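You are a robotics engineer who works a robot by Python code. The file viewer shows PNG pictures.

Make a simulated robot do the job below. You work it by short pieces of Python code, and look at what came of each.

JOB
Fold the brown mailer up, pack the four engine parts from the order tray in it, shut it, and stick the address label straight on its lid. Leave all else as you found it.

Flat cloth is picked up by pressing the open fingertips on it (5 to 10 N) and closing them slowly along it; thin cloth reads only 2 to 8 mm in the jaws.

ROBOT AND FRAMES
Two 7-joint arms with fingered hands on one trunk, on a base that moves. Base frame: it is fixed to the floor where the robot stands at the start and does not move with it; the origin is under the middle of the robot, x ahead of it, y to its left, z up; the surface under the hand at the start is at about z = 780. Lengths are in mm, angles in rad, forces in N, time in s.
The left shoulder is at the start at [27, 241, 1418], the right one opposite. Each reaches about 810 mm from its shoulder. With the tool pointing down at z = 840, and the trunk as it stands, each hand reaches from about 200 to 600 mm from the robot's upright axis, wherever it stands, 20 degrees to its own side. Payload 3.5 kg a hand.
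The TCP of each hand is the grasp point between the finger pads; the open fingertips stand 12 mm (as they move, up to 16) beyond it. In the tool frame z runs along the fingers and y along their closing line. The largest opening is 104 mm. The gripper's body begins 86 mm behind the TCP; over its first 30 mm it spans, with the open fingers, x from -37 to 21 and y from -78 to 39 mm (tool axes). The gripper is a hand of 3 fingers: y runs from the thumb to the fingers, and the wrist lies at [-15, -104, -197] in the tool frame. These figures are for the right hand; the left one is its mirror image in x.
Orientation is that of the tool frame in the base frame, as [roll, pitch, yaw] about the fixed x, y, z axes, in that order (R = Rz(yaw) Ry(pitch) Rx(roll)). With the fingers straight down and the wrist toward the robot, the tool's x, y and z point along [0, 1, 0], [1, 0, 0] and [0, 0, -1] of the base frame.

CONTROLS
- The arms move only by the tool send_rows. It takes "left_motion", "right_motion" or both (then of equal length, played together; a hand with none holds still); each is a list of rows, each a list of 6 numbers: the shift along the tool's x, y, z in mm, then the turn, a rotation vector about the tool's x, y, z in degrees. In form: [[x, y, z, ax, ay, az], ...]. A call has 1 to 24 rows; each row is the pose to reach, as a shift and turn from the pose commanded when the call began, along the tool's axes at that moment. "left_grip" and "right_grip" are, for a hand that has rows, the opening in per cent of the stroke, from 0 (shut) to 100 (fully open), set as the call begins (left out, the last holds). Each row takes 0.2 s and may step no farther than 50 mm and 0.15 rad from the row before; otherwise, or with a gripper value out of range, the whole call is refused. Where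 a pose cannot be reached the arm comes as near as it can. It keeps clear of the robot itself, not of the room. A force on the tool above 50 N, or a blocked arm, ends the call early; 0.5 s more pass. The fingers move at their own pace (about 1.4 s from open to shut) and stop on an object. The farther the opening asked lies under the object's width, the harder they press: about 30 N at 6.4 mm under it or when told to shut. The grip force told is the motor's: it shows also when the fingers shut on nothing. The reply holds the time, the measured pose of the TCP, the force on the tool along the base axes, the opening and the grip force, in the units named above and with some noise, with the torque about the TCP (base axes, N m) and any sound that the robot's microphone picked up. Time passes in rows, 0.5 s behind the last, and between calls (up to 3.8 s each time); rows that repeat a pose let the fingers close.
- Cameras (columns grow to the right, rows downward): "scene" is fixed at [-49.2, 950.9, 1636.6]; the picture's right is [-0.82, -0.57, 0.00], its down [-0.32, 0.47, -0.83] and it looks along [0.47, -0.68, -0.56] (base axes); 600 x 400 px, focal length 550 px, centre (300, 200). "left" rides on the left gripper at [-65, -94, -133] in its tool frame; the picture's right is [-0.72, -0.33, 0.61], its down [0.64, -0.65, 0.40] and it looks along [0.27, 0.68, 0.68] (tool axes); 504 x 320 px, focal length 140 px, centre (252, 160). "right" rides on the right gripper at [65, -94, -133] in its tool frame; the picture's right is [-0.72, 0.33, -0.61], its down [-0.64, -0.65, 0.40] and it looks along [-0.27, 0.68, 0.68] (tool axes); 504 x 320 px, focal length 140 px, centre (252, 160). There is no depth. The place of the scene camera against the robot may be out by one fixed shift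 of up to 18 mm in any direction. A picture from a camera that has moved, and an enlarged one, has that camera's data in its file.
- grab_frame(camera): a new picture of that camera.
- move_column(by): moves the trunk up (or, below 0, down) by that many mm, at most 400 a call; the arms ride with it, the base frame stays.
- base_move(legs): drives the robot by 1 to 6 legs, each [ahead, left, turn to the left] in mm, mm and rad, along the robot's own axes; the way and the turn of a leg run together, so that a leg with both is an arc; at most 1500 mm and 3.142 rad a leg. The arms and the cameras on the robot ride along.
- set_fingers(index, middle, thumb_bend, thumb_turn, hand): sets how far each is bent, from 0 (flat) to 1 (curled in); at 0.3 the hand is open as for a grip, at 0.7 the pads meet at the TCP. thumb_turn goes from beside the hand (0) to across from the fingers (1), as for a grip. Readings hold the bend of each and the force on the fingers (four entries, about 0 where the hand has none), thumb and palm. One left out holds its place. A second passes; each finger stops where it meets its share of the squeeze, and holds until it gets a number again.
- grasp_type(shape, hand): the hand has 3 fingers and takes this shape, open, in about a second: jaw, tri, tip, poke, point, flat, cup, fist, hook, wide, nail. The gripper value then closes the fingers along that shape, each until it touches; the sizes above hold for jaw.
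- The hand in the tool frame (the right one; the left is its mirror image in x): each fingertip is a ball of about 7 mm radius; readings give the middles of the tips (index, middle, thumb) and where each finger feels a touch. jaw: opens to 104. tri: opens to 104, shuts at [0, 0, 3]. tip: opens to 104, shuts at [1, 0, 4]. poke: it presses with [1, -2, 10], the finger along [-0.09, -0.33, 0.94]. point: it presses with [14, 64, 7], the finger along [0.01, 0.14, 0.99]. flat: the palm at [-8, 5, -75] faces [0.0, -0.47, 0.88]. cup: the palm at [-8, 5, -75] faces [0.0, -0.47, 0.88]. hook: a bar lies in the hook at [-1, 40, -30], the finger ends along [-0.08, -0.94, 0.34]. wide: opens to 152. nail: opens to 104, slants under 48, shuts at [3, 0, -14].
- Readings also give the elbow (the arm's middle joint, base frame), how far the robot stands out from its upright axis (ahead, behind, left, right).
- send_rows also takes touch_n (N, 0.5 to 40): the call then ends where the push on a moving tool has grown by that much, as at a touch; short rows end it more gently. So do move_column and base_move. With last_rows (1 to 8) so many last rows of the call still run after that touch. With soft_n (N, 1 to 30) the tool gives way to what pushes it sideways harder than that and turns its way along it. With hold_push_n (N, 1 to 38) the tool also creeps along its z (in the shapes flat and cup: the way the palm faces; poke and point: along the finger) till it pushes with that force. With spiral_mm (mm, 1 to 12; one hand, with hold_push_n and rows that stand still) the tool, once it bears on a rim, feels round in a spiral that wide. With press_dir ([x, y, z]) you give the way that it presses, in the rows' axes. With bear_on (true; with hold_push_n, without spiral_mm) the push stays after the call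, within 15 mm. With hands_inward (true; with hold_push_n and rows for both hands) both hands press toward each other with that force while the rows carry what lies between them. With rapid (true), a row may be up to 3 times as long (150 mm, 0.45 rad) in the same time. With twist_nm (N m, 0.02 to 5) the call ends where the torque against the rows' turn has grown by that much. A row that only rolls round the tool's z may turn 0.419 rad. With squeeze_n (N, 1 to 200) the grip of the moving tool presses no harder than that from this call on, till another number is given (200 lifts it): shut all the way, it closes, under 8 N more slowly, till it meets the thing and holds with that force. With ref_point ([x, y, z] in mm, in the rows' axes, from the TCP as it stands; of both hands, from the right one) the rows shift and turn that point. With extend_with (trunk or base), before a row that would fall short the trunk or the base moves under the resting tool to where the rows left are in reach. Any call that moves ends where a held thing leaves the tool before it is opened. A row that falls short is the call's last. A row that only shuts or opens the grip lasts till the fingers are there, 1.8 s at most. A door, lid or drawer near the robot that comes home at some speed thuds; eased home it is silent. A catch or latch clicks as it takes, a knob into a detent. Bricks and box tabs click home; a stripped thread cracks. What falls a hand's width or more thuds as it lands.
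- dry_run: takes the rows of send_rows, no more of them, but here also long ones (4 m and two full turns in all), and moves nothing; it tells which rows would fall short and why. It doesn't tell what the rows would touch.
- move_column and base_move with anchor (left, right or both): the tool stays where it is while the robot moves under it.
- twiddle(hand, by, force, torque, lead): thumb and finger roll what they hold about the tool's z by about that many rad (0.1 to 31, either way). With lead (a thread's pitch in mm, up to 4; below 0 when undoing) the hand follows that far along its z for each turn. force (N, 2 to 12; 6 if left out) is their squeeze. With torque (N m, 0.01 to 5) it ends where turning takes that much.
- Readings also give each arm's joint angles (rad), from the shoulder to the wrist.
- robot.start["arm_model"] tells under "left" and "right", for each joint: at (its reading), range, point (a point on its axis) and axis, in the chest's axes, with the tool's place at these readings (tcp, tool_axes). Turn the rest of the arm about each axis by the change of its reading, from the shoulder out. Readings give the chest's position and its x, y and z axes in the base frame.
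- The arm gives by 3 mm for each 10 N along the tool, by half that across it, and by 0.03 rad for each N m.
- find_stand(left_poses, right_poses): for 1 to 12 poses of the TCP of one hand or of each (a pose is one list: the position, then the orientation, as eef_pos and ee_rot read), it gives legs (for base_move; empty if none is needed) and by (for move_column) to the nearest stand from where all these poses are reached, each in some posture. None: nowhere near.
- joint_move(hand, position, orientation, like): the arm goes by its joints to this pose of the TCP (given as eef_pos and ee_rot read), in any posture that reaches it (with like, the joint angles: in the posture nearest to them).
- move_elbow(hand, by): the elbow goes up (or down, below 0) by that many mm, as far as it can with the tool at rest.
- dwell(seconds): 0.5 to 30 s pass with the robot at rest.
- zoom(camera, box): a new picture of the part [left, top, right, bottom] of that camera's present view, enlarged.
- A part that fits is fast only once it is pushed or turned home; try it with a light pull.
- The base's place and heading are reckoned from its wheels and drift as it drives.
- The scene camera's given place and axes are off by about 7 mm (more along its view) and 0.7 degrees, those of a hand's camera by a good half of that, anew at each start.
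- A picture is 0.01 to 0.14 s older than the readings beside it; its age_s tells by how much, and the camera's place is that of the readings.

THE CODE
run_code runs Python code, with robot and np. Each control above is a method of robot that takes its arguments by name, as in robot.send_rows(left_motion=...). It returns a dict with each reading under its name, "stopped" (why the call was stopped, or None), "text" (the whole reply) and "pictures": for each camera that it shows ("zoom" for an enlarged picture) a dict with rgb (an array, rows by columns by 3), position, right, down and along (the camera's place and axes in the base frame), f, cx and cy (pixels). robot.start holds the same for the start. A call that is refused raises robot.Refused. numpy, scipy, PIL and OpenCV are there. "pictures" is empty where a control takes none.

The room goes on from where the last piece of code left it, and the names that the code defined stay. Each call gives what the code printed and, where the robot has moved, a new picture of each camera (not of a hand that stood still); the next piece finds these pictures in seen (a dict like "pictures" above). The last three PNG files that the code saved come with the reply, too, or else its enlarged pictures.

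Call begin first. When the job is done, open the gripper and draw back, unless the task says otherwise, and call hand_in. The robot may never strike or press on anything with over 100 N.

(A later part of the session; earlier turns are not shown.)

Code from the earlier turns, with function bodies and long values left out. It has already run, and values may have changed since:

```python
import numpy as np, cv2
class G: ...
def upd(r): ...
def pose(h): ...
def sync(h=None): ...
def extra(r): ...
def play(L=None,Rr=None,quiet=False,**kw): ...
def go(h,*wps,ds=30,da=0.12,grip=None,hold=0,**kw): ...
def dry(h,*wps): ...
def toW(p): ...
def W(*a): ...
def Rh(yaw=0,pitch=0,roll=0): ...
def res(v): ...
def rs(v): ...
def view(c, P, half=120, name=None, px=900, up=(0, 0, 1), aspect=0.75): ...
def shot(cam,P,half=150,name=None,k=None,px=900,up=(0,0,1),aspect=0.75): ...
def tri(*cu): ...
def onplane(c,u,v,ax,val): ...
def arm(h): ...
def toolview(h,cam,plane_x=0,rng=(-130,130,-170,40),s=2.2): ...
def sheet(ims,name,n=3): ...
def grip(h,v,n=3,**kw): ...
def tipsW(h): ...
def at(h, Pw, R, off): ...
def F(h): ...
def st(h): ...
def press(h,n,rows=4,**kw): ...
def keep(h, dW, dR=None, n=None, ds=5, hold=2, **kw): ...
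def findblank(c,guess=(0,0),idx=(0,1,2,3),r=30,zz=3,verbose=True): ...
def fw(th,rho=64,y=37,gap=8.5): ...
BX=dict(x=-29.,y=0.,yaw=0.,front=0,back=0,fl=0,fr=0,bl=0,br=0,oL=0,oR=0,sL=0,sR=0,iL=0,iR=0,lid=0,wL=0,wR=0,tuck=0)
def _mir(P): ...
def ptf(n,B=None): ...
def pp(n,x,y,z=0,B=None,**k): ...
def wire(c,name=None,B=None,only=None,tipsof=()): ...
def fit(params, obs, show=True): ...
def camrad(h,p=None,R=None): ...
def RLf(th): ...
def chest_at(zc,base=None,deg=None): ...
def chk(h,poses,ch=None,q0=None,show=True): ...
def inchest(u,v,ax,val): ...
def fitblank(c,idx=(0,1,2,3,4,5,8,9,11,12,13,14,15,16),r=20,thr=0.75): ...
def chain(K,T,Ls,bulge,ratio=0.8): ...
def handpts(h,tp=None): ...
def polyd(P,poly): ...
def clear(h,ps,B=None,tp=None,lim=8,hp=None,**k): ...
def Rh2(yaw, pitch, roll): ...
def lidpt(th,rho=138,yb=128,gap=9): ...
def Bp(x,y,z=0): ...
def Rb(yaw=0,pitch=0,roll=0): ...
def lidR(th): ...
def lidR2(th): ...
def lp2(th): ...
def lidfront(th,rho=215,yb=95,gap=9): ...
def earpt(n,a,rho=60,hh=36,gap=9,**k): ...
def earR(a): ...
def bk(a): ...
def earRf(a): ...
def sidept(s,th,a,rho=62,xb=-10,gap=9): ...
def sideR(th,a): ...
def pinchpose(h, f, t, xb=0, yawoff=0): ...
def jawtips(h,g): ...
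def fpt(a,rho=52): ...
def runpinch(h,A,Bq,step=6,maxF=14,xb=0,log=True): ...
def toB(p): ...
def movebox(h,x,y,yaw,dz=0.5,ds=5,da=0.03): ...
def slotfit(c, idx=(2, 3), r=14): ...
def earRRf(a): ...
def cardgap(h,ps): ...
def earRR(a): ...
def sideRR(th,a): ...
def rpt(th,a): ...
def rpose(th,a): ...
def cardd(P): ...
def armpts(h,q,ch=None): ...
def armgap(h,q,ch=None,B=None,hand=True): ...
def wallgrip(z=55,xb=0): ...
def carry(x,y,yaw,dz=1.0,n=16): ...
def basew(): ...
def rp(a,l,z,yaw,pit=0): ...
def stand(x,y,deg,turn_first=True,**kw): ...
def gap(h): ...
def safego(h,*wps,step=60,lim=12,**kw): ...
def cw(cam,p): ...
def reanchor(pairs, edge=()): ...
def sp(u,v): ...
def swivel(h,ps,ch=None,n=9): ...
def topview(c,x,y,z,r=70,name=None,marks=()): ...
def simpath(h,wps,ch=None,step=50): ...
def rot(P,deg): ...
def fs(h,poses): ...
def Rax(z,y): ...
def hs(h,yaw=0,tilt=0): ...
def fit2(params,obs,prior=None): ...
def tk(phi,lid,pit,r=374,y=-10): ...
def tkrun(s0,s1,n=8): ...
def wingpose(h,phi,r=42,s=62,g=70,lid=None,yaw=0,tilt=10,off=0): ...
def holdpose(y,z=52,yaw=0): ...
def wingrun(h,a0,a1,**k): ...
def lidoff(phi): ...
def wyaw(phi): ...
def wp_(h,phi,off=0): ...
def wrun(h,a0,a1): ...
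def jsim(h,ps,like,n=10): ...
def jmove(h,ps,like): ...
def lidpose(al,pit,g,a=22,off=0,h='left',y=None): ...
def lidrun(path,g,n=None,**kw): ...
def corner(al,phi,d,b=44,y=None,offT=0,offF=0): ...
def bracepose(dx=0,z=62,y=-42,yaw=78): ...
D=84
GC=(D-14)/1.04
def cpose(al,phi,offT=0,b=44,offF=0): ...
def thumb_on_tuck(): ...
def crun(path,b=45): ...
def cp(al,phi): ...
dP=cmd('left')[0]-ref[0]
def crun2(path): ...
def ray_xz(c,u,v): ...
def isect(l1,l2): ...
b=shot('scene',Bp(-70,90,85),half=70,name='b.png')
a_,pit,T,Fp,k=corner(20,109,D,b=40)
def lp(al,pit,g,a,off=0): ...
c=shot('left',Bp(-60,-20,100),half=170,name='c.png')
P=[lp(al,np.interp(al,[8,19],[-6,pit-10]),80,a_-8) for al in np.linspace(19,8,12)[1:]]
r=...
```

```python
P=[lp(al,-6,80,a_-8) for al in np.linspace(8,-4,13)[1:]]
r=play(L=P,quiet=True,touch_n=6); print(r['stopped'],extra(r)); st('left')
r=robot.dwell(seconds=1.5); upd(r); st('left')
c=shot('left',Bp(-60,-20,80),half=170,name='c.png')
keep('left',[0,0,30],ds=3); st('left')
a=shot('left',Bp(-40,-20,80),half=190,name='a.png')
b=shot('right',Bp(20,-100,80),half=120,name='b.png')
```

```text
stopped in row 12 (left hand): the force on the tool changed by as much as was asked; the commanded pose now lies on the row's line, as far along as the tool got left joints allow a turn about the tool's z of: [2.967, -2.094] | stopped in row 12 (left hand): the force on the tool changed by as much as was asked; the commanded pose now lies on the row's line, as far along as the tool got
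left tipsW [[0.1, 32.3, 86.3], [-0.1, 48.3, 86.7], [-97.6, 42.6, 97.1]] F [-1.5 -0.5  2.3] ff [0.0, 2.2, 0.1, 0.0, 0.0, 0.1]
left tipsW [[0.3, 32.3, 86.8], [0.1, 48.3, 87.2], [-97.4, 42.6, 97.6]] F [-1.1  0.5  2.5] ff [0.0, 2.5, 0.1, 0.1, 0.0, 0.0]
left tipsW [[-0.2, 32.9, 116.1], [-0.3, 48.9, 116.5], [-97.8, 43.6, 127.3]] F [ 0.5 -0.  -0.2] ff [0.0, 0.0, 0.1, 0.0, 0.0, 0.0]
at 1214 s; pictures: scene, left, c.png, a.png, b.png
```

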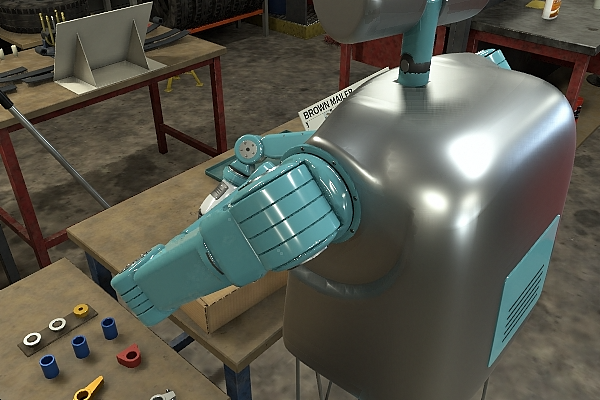

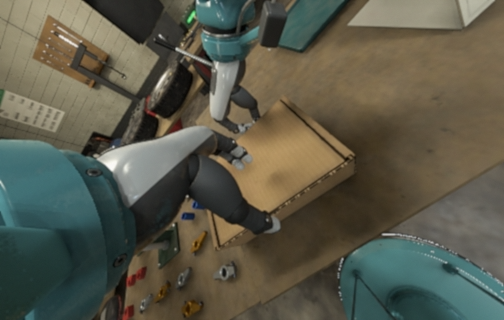

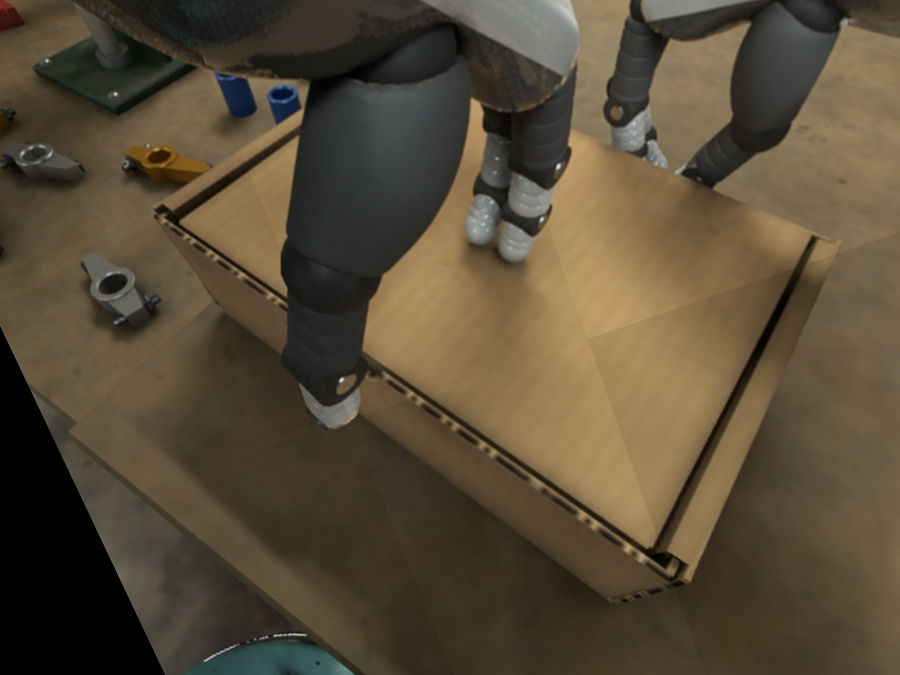

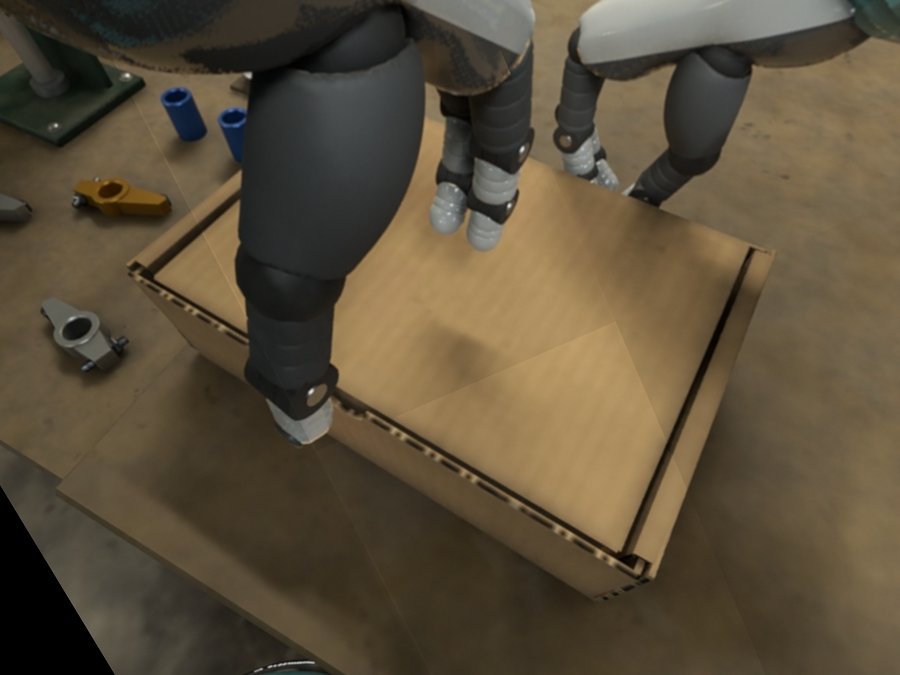

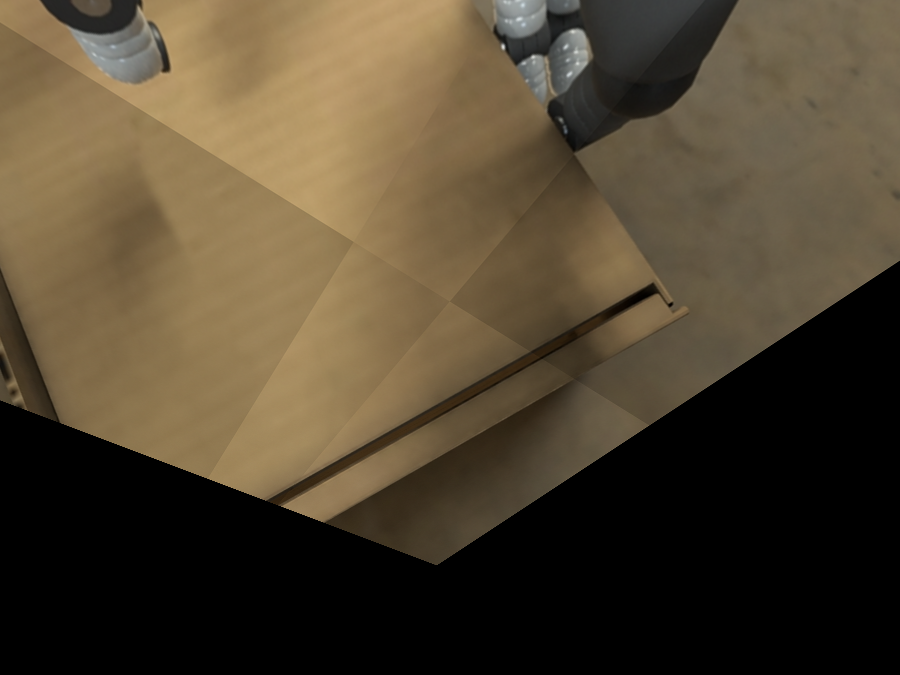

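```python
BX.update(lid=91.,tuck=90.,wL=90.,wR=92.,back=90.)
ok=safego('right',bracepose(14),bracepose(14,110),(W(Bp(100,-120,125)),Rb(70,0)),(W(Bp(0,-200,150)),Rb(40,0)),(W(-80,-170,170),Rh(20,10)),step=50)
ok=safego('left',(W(-50,120,170),Rh(-10,0)),(W(-80,230,180),Rh(-20,10)),step=50,grip=40)
r=robot.move_column(by=90); upd(r); sync(); print(G.S['chest position'])
a=shot('right',Bp(0,0,60),half=200,name='a.png')
b=shot('left',Bp(0,0,60),half=200,name='b.png')
c=shot('right',(30,-800,60),half=200,name='c.png')
```

```text
!short right 4.1 0.007
gap (179, 291) right q [0.06, 1.21, -0.68, 2.48, 0.17, -0.94, 0.99] elbowW [-347.7 -466.1  391.2] wristW [-201.5 -231.2  349.1]
gap (534, 284) left q [0.81, 1.14, -1.45, 2.49, 0.09, -1.09, 1.24] elbowW [-284.8  554.2  404.4] wristW [-203.4  290.9  355.5]
[164.9, 314.0, 1386.5]
at 1227 s; pictures: scene, right, left, a.png, b.png, c.png
```

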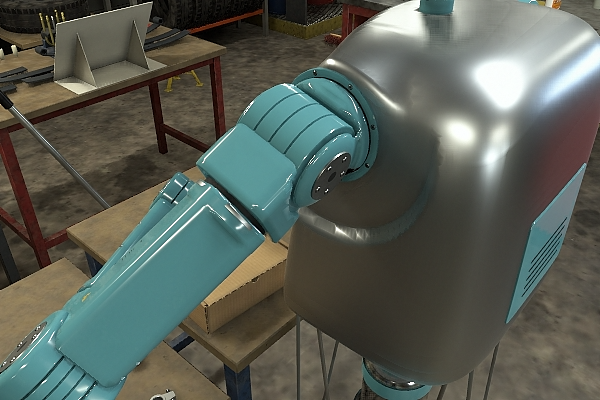

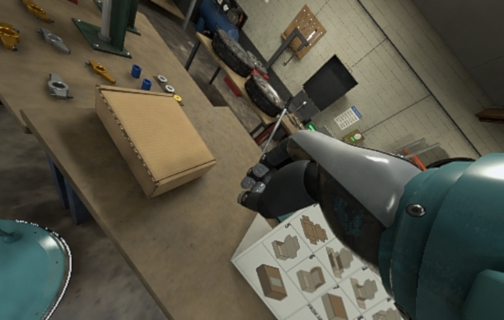

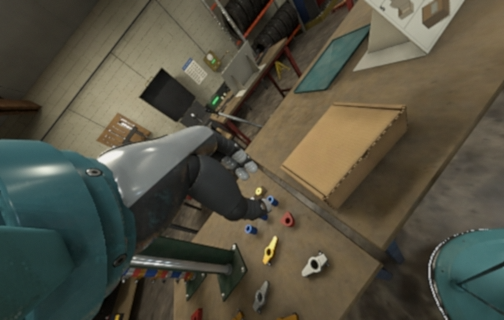

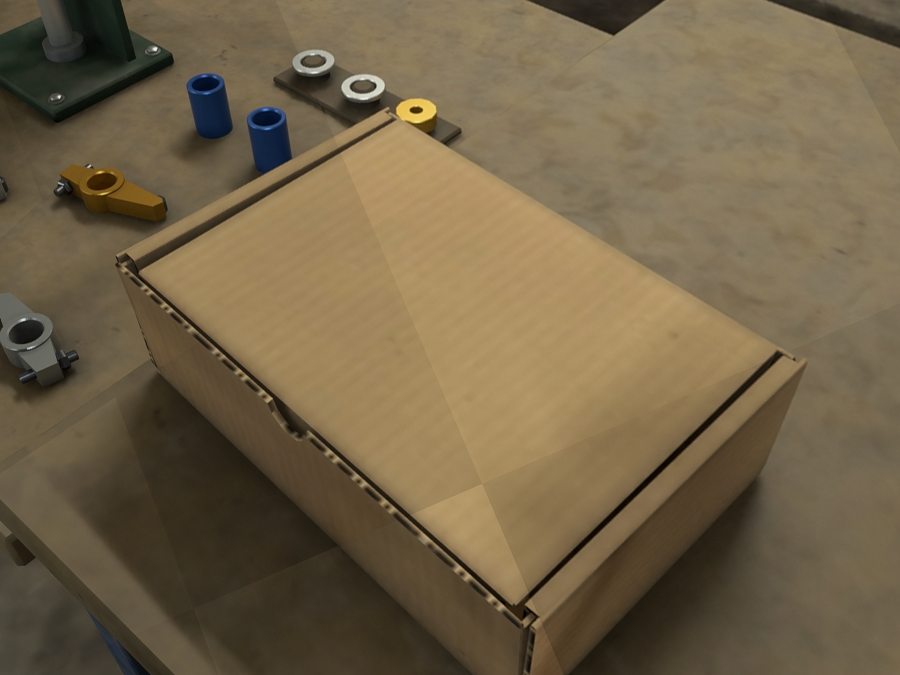

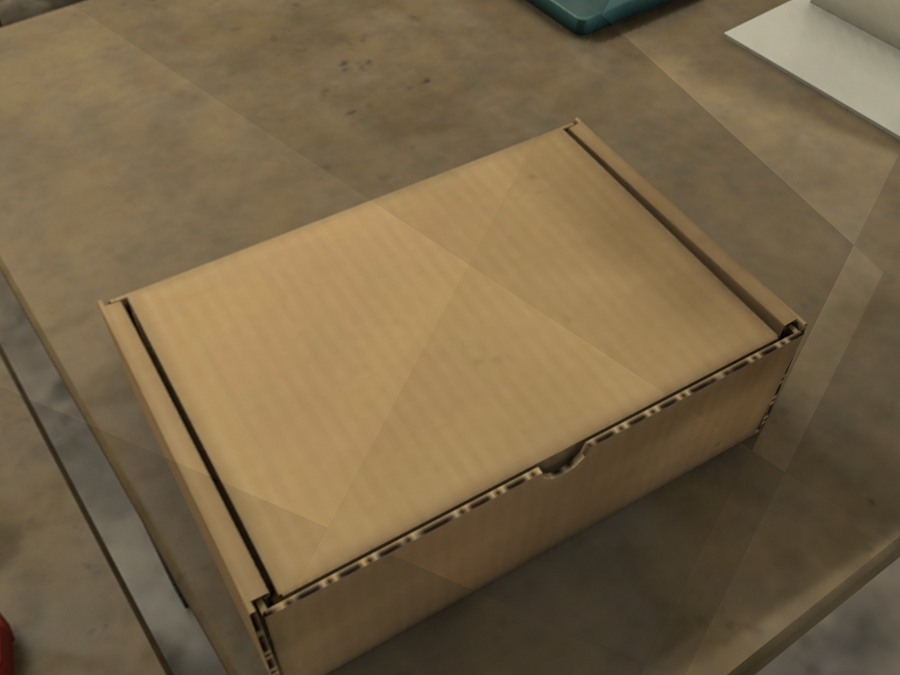

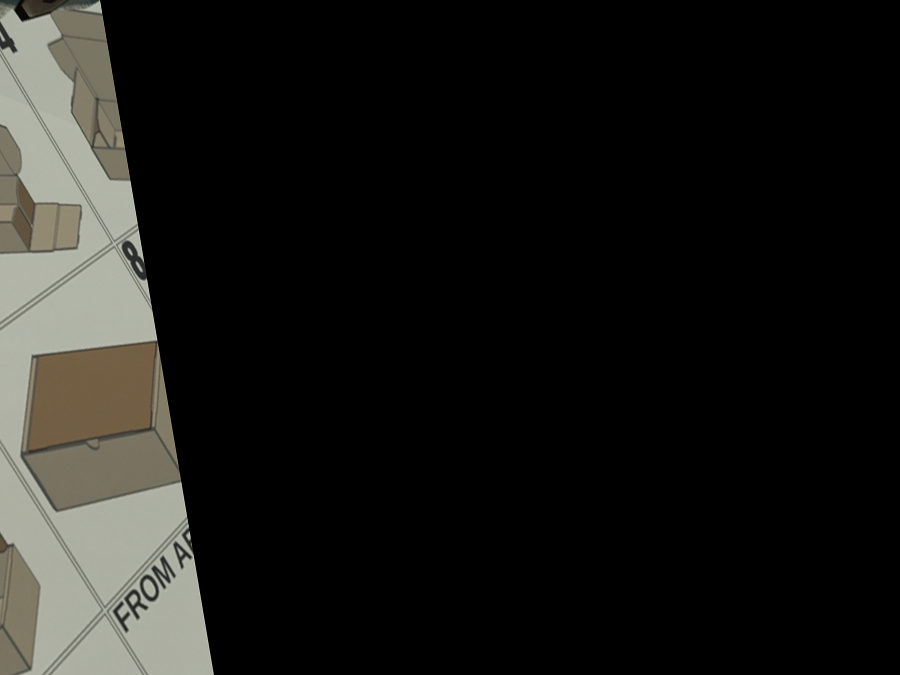

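```python
stand(-520,45,0)
stand(-520,-640,0)
arm('left'); arm('right'); print(toW(pose('left')[0]),toW(pose('right')[0]))
a=shot('right',(30,-800,60),half=220,name='a.png')
b=shot('left',(30,-800,60),half=220,name='b.png')
c=shot('scene',(30,-780,60),half=250,name='c.png')
```

```text
None (array([-519.8,   47.9]), np.float64(-0.037711561853150805))
 None (array([-518.9, -653.7]), np.float64(0.30606311522534346))
left q [0.32, 1.03, -0.91, 2.45, 0.2, -1.1, 0.93] elbowW [-426.1 -163.6  443.8] wristW [-297.3 -412.1  447.2]
right q [-0.1, 1.06, -0.47, 2.44, 0.27, -0.97, 0.77] elbowW [ -485.5 -1149.5   446.9] wristW [-306.2 -934.6  438.7]
[-174.4 -475.3  269.3] [-182.1 -875.9  261.5]
at 1233 s; pictures: scene, right, left, a.png, b.png, c.png
```

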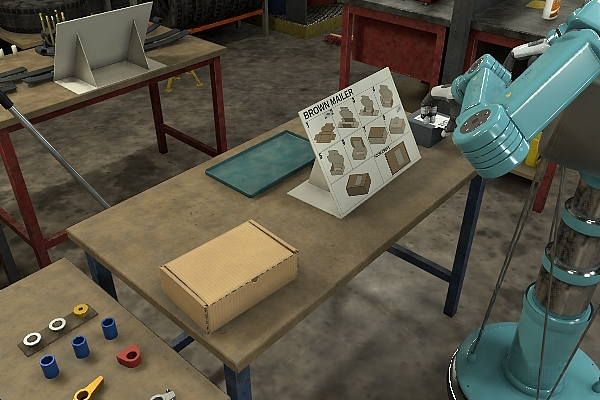

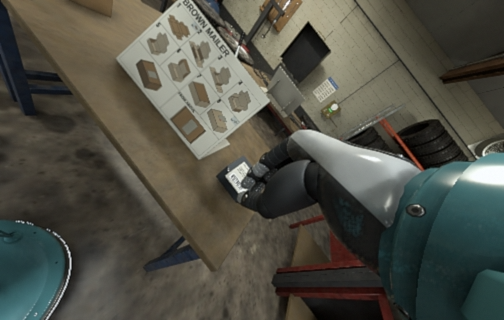

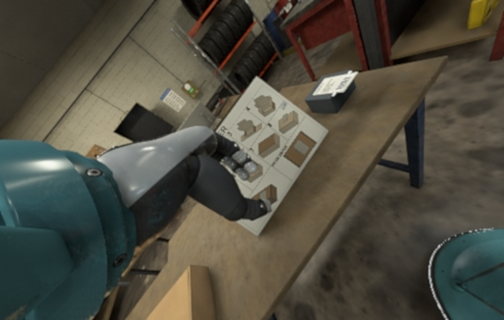

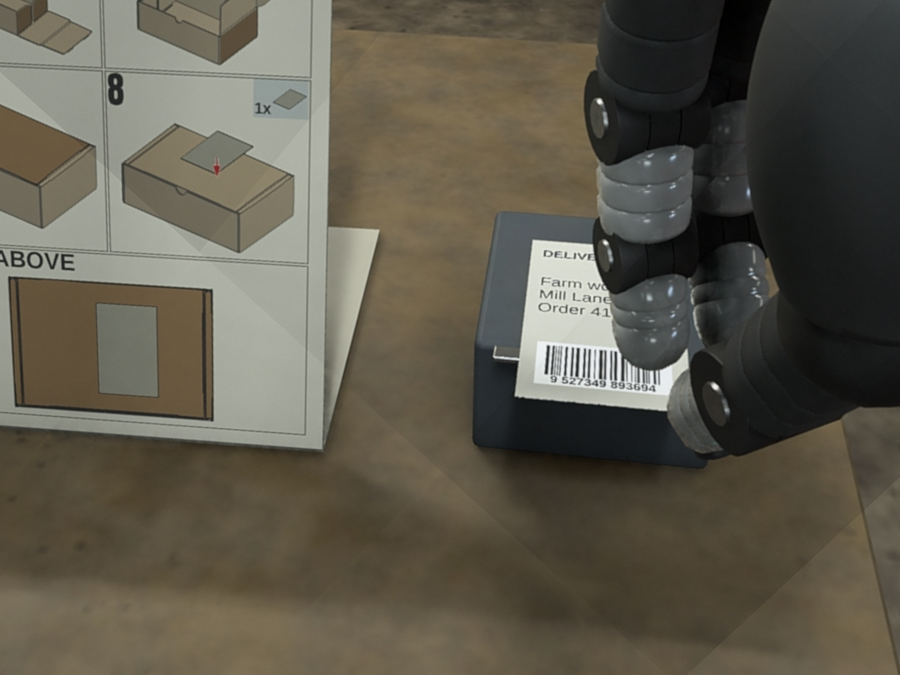

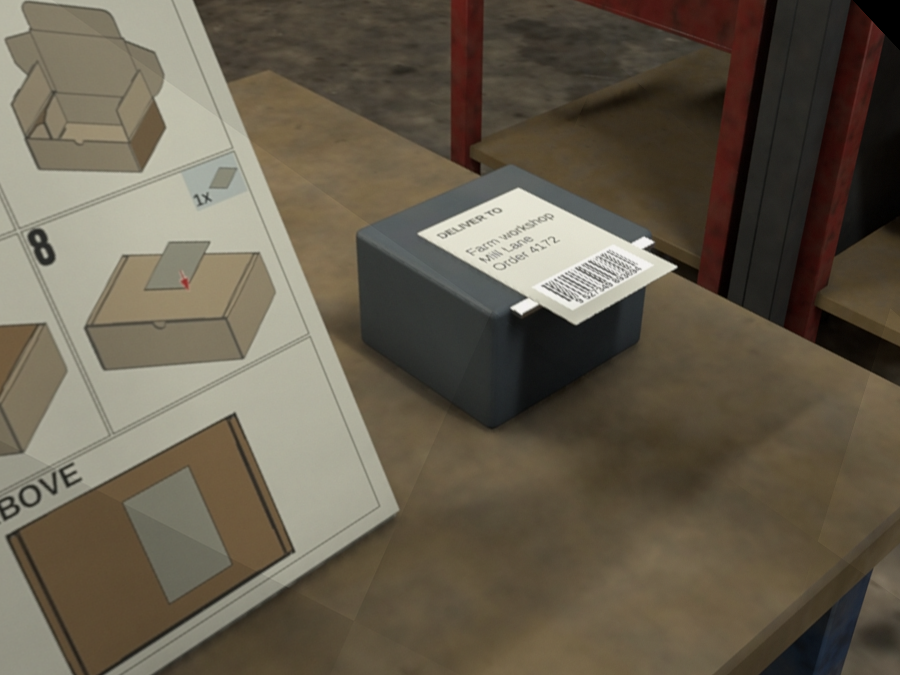

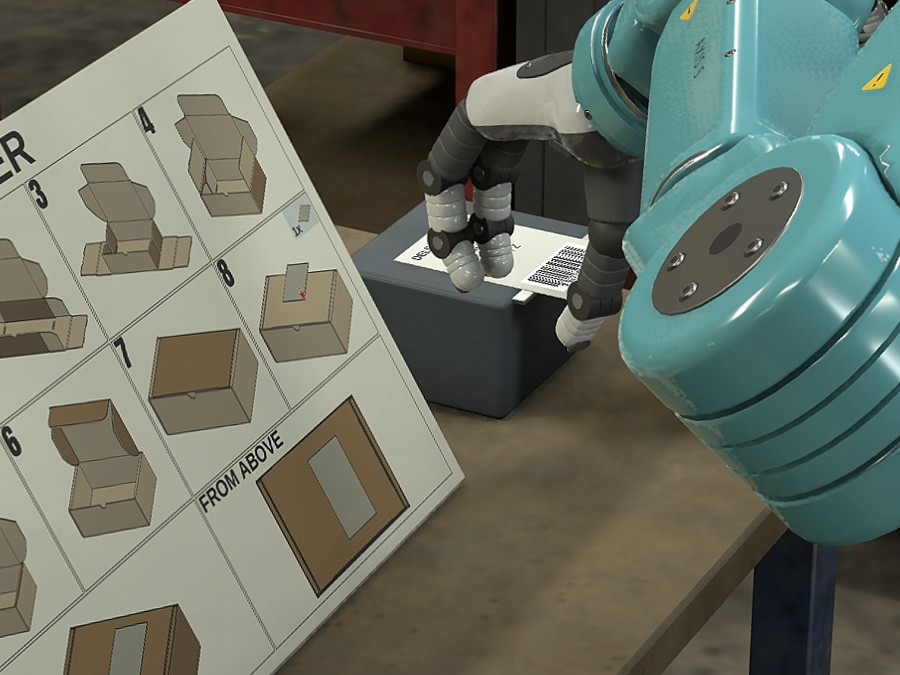

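```python
print('nearL',tri((a,514,397),(b,577,325))); print('farL',tri((a,532,240),(b,418,234)))
print('bar L',tri((a,493,359),(b,519,316)))
print('disp bottom FL',tri((a,475,445),(b,491,428)))
print('card BR',tri((a,324,449),(b,399,511)))
z=float(np.ravel(tri((a,514,397),(b,577,325))[0] if isinstance(tri((a,514,397),(b,577,325)),tuple) else tri((a,514,397),(b,577,325)))[2])
for nm,(u,v) in dict(nl=(577,325),nr=(678,268),fl=(418,234),fr=(519,188),barR=(655,240),dFL=(497,313),dBL=(357,234),dBR=(514,163)).items(): print(nm,onplane(b,u,v,2,z))
d=shot('left',(10,-830,65),half=90,name='d.png')
```

```text
nearL (array([ -20.7, -835.4,   76.6]), np.float64(0.7724131778121909))
farL (array([  93.5, -834.3,   76.5]), np.float64(0.5989767871719596))
bar L (array([   5.7, -823.5,   73.2]), np.float64(1.1215961812676596))
disp bottom FL (array([  14.5, -815.4,    2.2]), np.float64(1.1131493721741372))
card BR (array([  -1.8, -739.6,    4.6]), np.float64(0.5064694405255906))
nl [ -19.6 -836.    76.6]
nr [ -19.1 -911.1   76.6]
fl [  94.4 -834.8   76.6]
fr [  95.2 -910.8   76.6]
barR [   6.6 -923.8   76.6]
dFL [  12.8 -814.8   76.6]
dBL [ 116.  -810.7   76.6]
dBR [ 119.2 -930.3   76.6]
at 1233 s; pictures: d.png
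```

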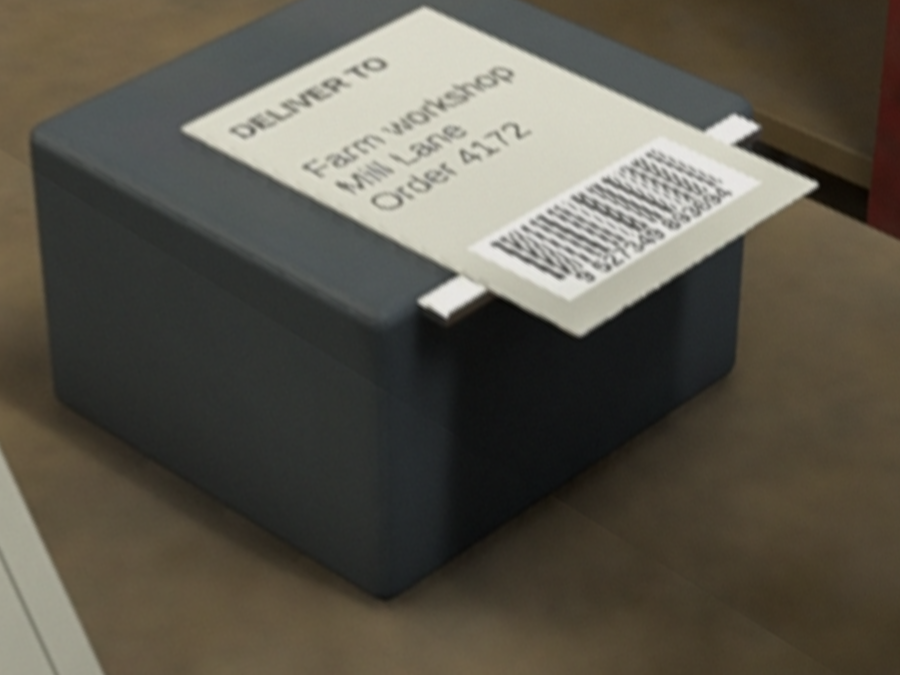

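```python
r=robot.move_column(by=-90); upd(r); sync(); print(G.S['chest position'])
h='right'
LAB=np.array([-7.,-873.3,76.3]); RL=Rh(0,68)
def labpose(dx=0,dz=0,dy=0): return at(h,LAB+[dx,dy,dz],RL,[-1.2,0,3.5])
print(toW(labpose()[0]), clear(h,labpose(),tp=jawtips(h,25),lim=40), camrad(h,*labpose(-50)))
nm,Hq,hr=handpts(h,jawtips(h,25)); ps=labpose(); Q=toW(Hq@ps[1].T+ps[0])
for n_ in sorted(set(nm)):
    m=np.array([x==n_ for x in nm]); i=np.argmin(Q[m][:,2]-hr[m]); print(n_,Q[m][i].round(),hr[m][i])
pathL=[(W(-130,-873,140),Rh(0,35)),labpose(-55,20),labpose(-45,0)]
simpath(h,pathL+[labpose()],step=60)
dry(h,*pathL,labpose(),labpose(-60,15))
```

```text
[-8.5, -372.1, 1295.6]
[ -10.2 -872.1   77.6] {'wrist-table': 36.9} (337, 332)
cam [-189. -807.   36.] 19.0
idx1 [ -31. -864.  122.] 8.5
idx2 [ -11. -865.  108.] 8.0
idx3 [   1. -866.   95.] 7.0
mid1 [ -24. -884.  133.] 8.5
mid2 [  -4. -883.  112.] 8.0
mid3 [   1. -883.   95.] 7.0
palm [-130. -887.   81.] 19.0
th1 [ -69. -867.   71.] 12.0
th2 [ -37. -870.   62.] 9.0
th3 [ -15. -872.   58.] 7.0
wrist [-232. -887.   55.] 45.0
[-164. -876.  161.] e 0 0.0 (268, 871) elb [ -531. -1104.   303.] [-0.3  0.8 -0.3  2.4 -0.  -0.9  0.7] {}
[-147. -875.  151.] e 0 0.0 (254, 850) elb [ -562. -1058.   274.] [-0.4  0.6 -0.3  2.3 -0.3 -0.8  0.8] {}
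[-130. -873.  140.] e 0 0.0 (240, 824) elb [-588. -993.  250.] [-0.4  0.4 -0.2  2.2 -0.6 -0.6  0.8] {}
[-108. -873.  126.] e 0 0.0 (224, 814) elb [-598. -908.  237.] [-0.4  0.  -0.1  2.  -0.9 -0.1  1. ] {}
[ -87. -872.  112.] e 0 0.0 (210, 803) elb [-554. -802.  236.] [-0.3 -0.3  0.3  1.7 -1.   0.5  0.8] {}
[ -65. -872.   98.] e 0 0.0 (198, 786) elb [-503. -797.  228.] [-0.1 -0.4  0.5  1.4 -0.8  0.9  0.5] {}
[ -55. -872.   78.] e 0 0.0 (191, 784) elb [-484. -805.  225.] [-0.  -0.3  0.5  1.3 -0.8  0.9  0.5] {}
[ -10. -872.   78.] e 0 0.0 (180, 774) elb [-444. -816.  223.] [ 0.1 -0.3  0.5  1.1 -0.8  0.9  0.4] {}
every row is in reach
right fingertips at the last pose, as now bent (base frame): [[394.0, -637.0, 877.0], [392.0, -654.0, 878.0], [385.0, -641.0, 861.0]]
at 1235 s; pictures: scene, right, left
```

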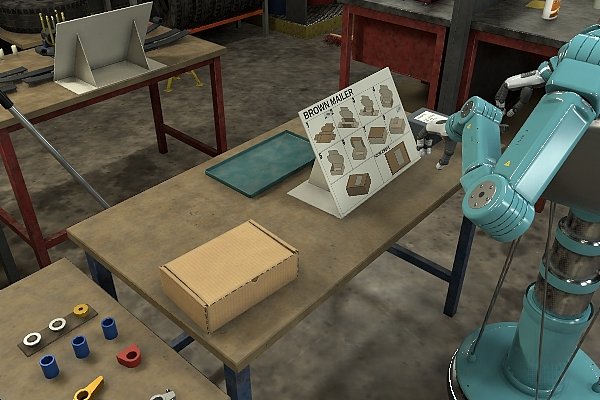

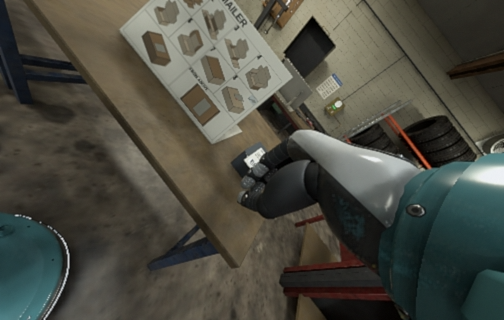

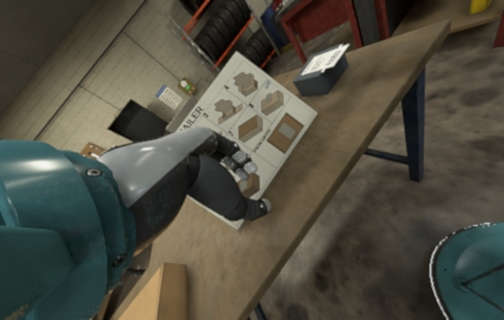

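```python
ok=safego('left',(W(-130,-620,150),Rh(-35,20)),step=60,grip=70)
ok=safego(h,*pathL,step=50,grip=25)
st(h)
a=shot('right',(0,-873,76),half=75,name='a.png')
b=shot('left',(-10,-873,76),half=100,name='b.png')
```

```text
gap (120, 373) left q [0.26, 0.51, -0.87, 2.16, 0.06, -0.94, 0.5] elbowW [-409.3 -285.   248.3] wristW [-254.9 -512.8  299.7]
  !short right 3.9 0.006
  !short right 3.5 0.004
  !short right 4.1 0.003
gap (191, 795) right q [0.0, 0.39, -0.65, 1.27, -2.19, -0.98, 2.59] elbowW [-472.1 -991.4  227.1] wristW [-278.9 -887.5   53.3]
right tipsW [[-44.4, -865.3, 93.5], [-44.9, -882.8, 93.0], [-62.2, -872.0, 55.3]] F [ 0.   0.4 -1. ] ff [0.1, 0.1, 0.0, 0.1, 0.0, 0.1]
at 1245 s; pictures: scene, right, left, a.png, b.png
```

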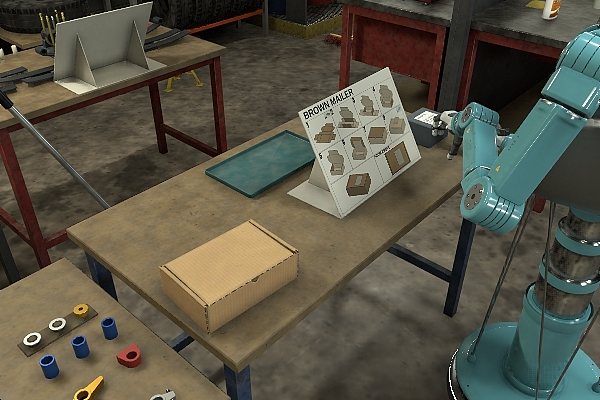

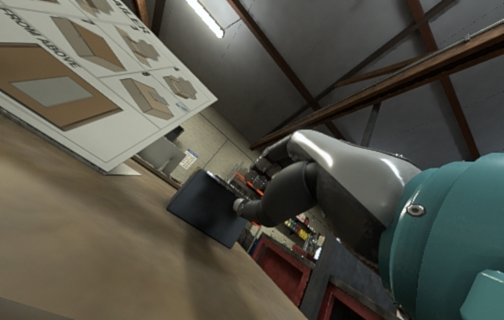

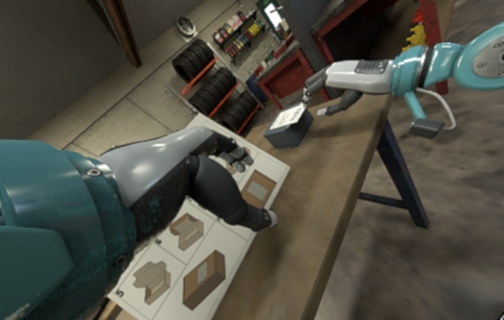

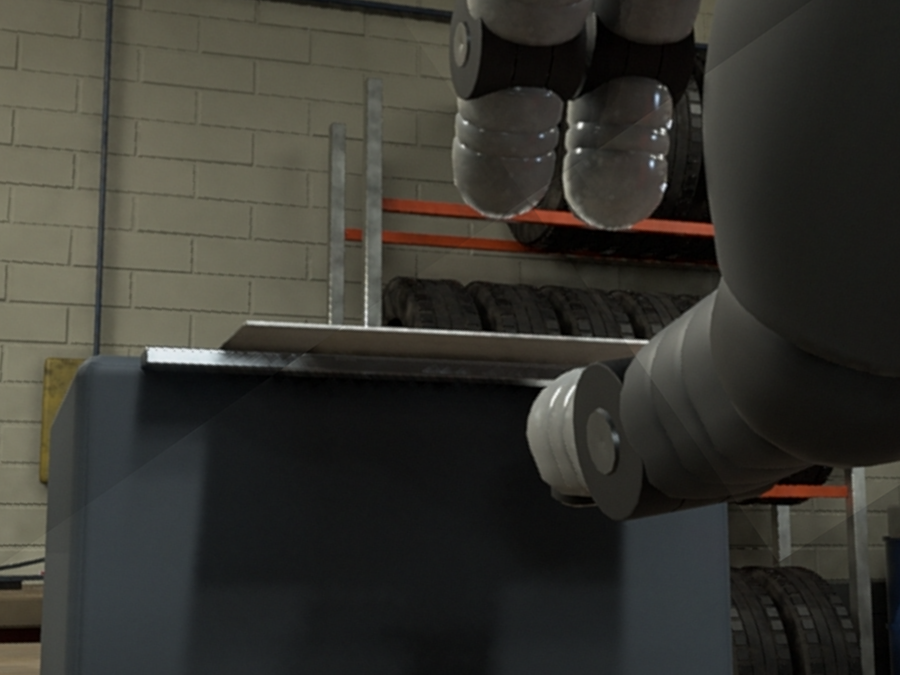

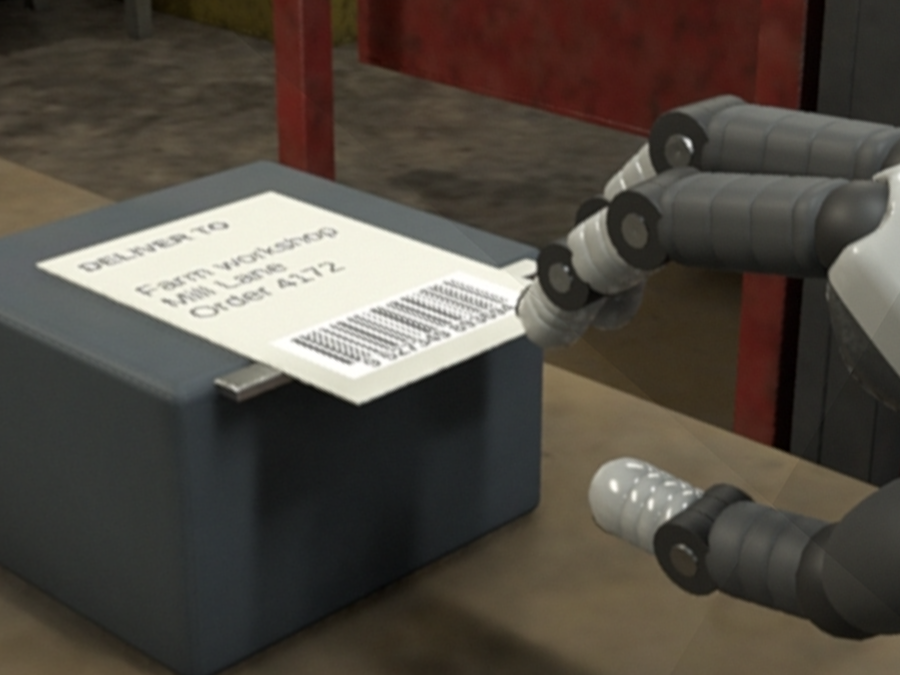

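```python
P1,e=tri((a,247,322),(b,358,403)); print(P1,e); P2,e=tri((a,146,349),(b,237,390)); print(P2,e)
print(onplane(b,37,264,2,P1[2]),onplane(b,274,192,2,P1[2]))
t=tipsW(h); mid=((t[0]+t[1])/2+t[2])/2; print('mid',mid,'cmd',LAB+[-45,0,0])
err=mid-(LAB+[-45,0,0])
LAB=np.array([P1[0]+12.5,P1[1]-37.7,P1[2]]); print(LAB,err)
tgt=labpose(-err[0],-err[2],-err[1])
r=go(h,(tgt[0]+W(-20,0,0)-W(0,0,0),tgt[1]),tgt,ds=3,touch_n=2,quiet=True); print(r['stopped']); st(h)
a=shot('right',(-8,-873,76),half=65,name='a.png')
b=shot('left',(-10,-873,76),half=80,name='b.png')
```

```text
[ -18.3 -836.6   74.3] 0.7798685852500639
[   6.3 -824.6   73.2] 0.7656408479989255
[  97.3 -837.    74.3] [  97.  -913.5   74.3]
mid [ -53.5 -873.    74.3] cmd [ -52.  -873.3   76.3]
[  -5.8 -874.3   74.3] [-1.5  0.3 -2. ]
None
right tipsW [[5.4, -866.8, 94.0], [5.0, -884.3, 93.4], [-12.5, -873.6, 55.8]] F [ 0.4 -0.3 -0.1] ff [0.0, 0.0, 0.0, 0.0, 0.0, 0.1]
at 1248 s; pictures: scene, right, a.png, b.png
```

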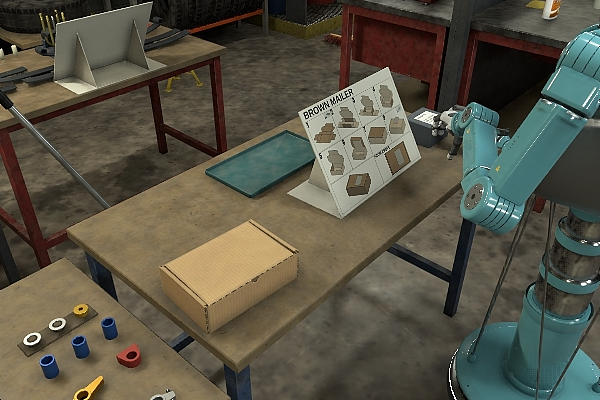

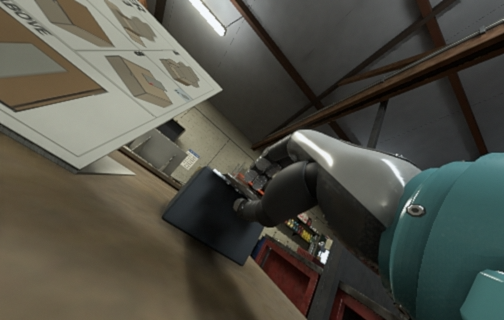

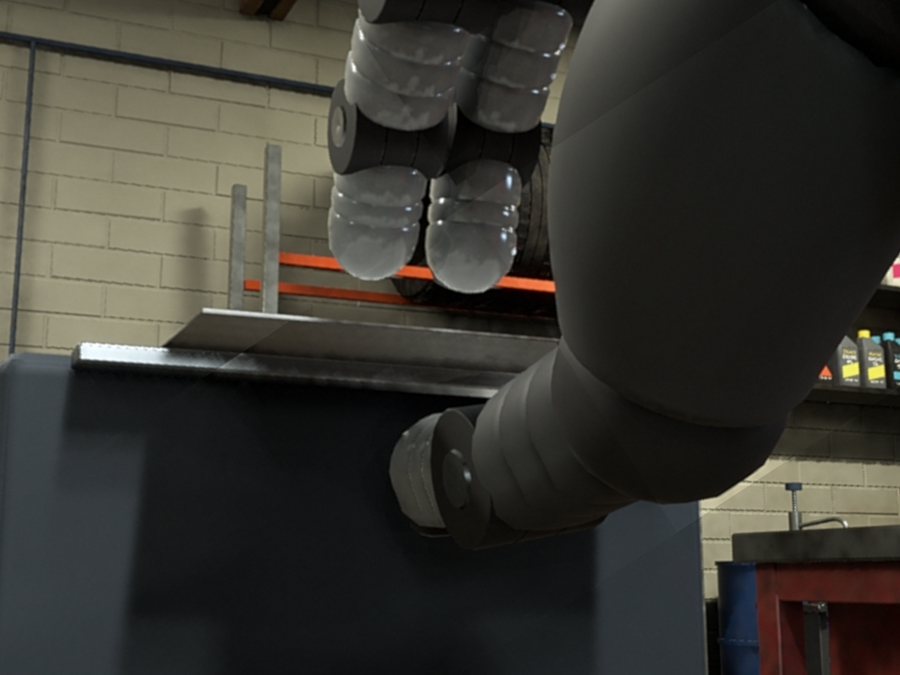

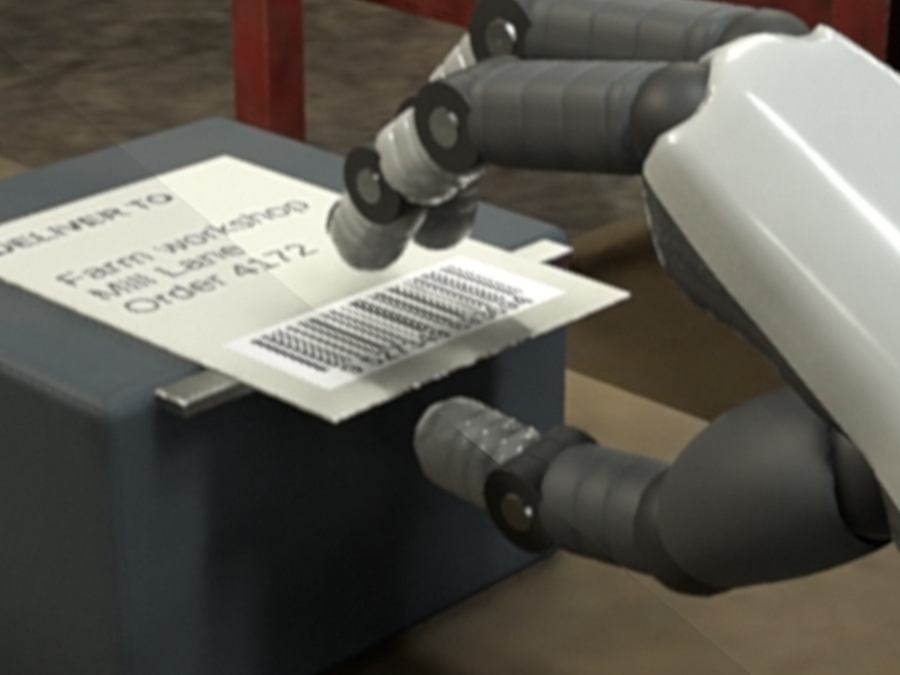

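```python
r=grip(h,0,n=8,squeeze_n=7); st(h)
a=shot('right',(-8,-873,76),half=65,name='a.png')
b=shot('left',(20,-873,76),half=100,name='b.png')
```

```text
> right joints allow a turn about the tool's z of: [1.222, -4.887]
right: p=[ 449.8 -651.   858.3] F=[ 0.9 -0.1  3. ] T=[0.04, -0.12, 0.03] w=0.1 gf=7.7 ff=[7.1, 1.0, 0.0, 0.0, 6.2, 0.0] W=[  -7.9 -871.9   78.3]
right tipsW [[-1.1, -865.9, 80.0], [-3.3, -882.9, 82.1], [-7.7, -871.6, 69.9]] F [0.9 0.  3. ] ff [7.1, 1.0, 0.0, 0.0, 6.2, 0.0]
at 1251 s; pictures: scene, right, a.png, b.png
```

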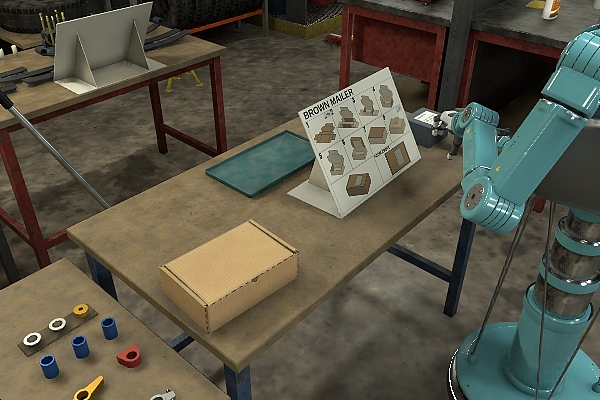

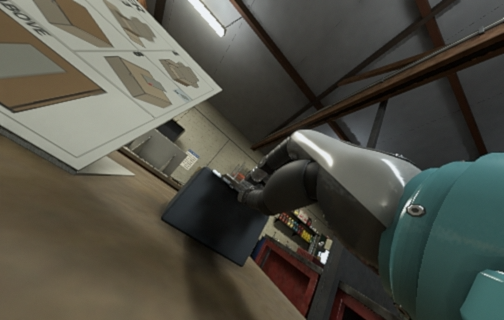

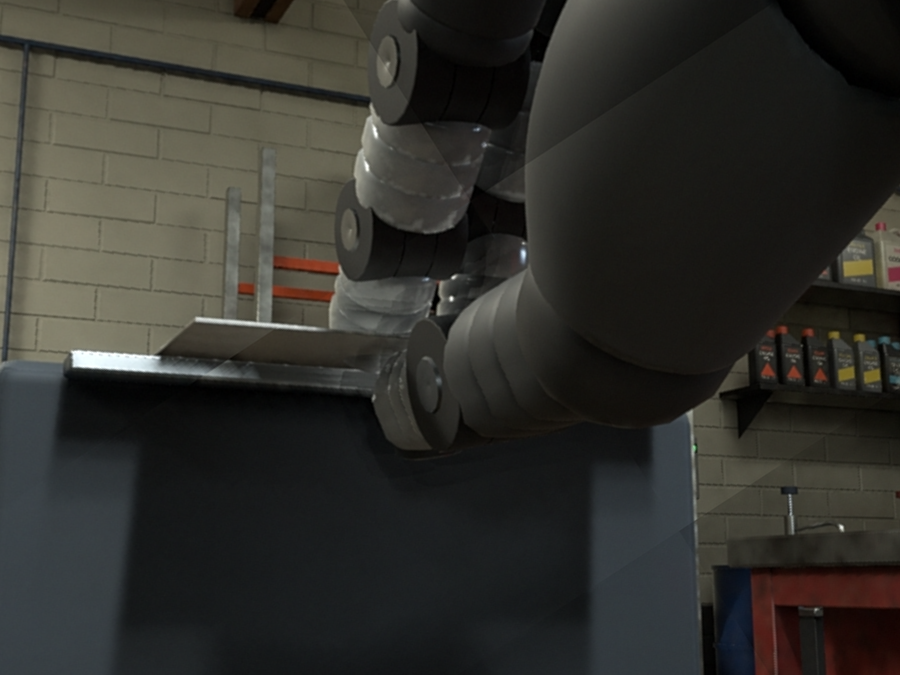

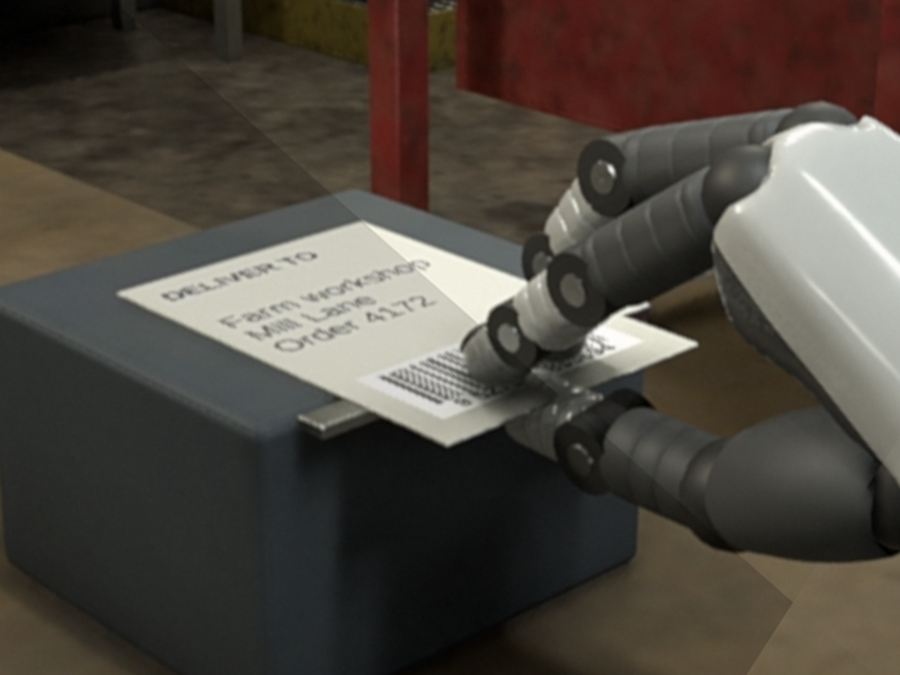

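```python
keep(h,[0,0,1.2],hold=1); st(h)
for i in range(4):
    r=keep(h,[-3,0,0.3],ds=1.5,hold=1); print(r['stopped'],extra(r) if 'heard' in extra(r) else ''); st(h)
    if np.linalg.norm(F(h))>8: break
b=shot('left',(20,-873,76),half=100,name='b.png')
a=shot('right',(-8,-873,76),half=65,name='a.png')
```

```text
right tipsW [[-1.1, -866.2, 81.6], [-2.1, -883.4, 83.2], [-6.5, -872.2, 71.0]] F [ 0.9 -0.3  0.3] ff [6.0, 1.0, 0.0, 0.0, 6.1, 0.0]
None 
right tipsW [[-5.3, -866.7, 81.3], [-5.6, -883.0, 83.0], [-10.7, -872.6, 70.7]] F [-1.3  0.3  1.2] ff [6.3, 1.2, 0.0, 0.1, 6.3, 0.0]
None 
right tipsW [[-5.5, -866.4, 78.9], [-5.9, -882.7, 80.6], [-10.9, -872.4, 68.3]] F [ 4.  -1.2  0.2] ff [5.2, 0.9, 0.1, 0.1, 6.6, 0.0]
None 
right tipsW [[-11.7, -868.0, 81.6], [-12.0, -884.3, 83.3], [-17.1, -873.9, 71.0]] F [-0.2  0.2  0.7] ff [6.0, 1.2, 0.0, 0.0, 6.5, 0.0]
None 
right tipsW [[-14.2, -868.2, 81.9], [-14.5, -884.5, 83.6], [-19.5, -874.2, 71.3]] F [-0.1  0.1  0.4] ff [6.1, 1.1, 0.1, 0.1, 6.6, 0.1]
at 1256 s; pictures: scene, right, b.png, a.png
```

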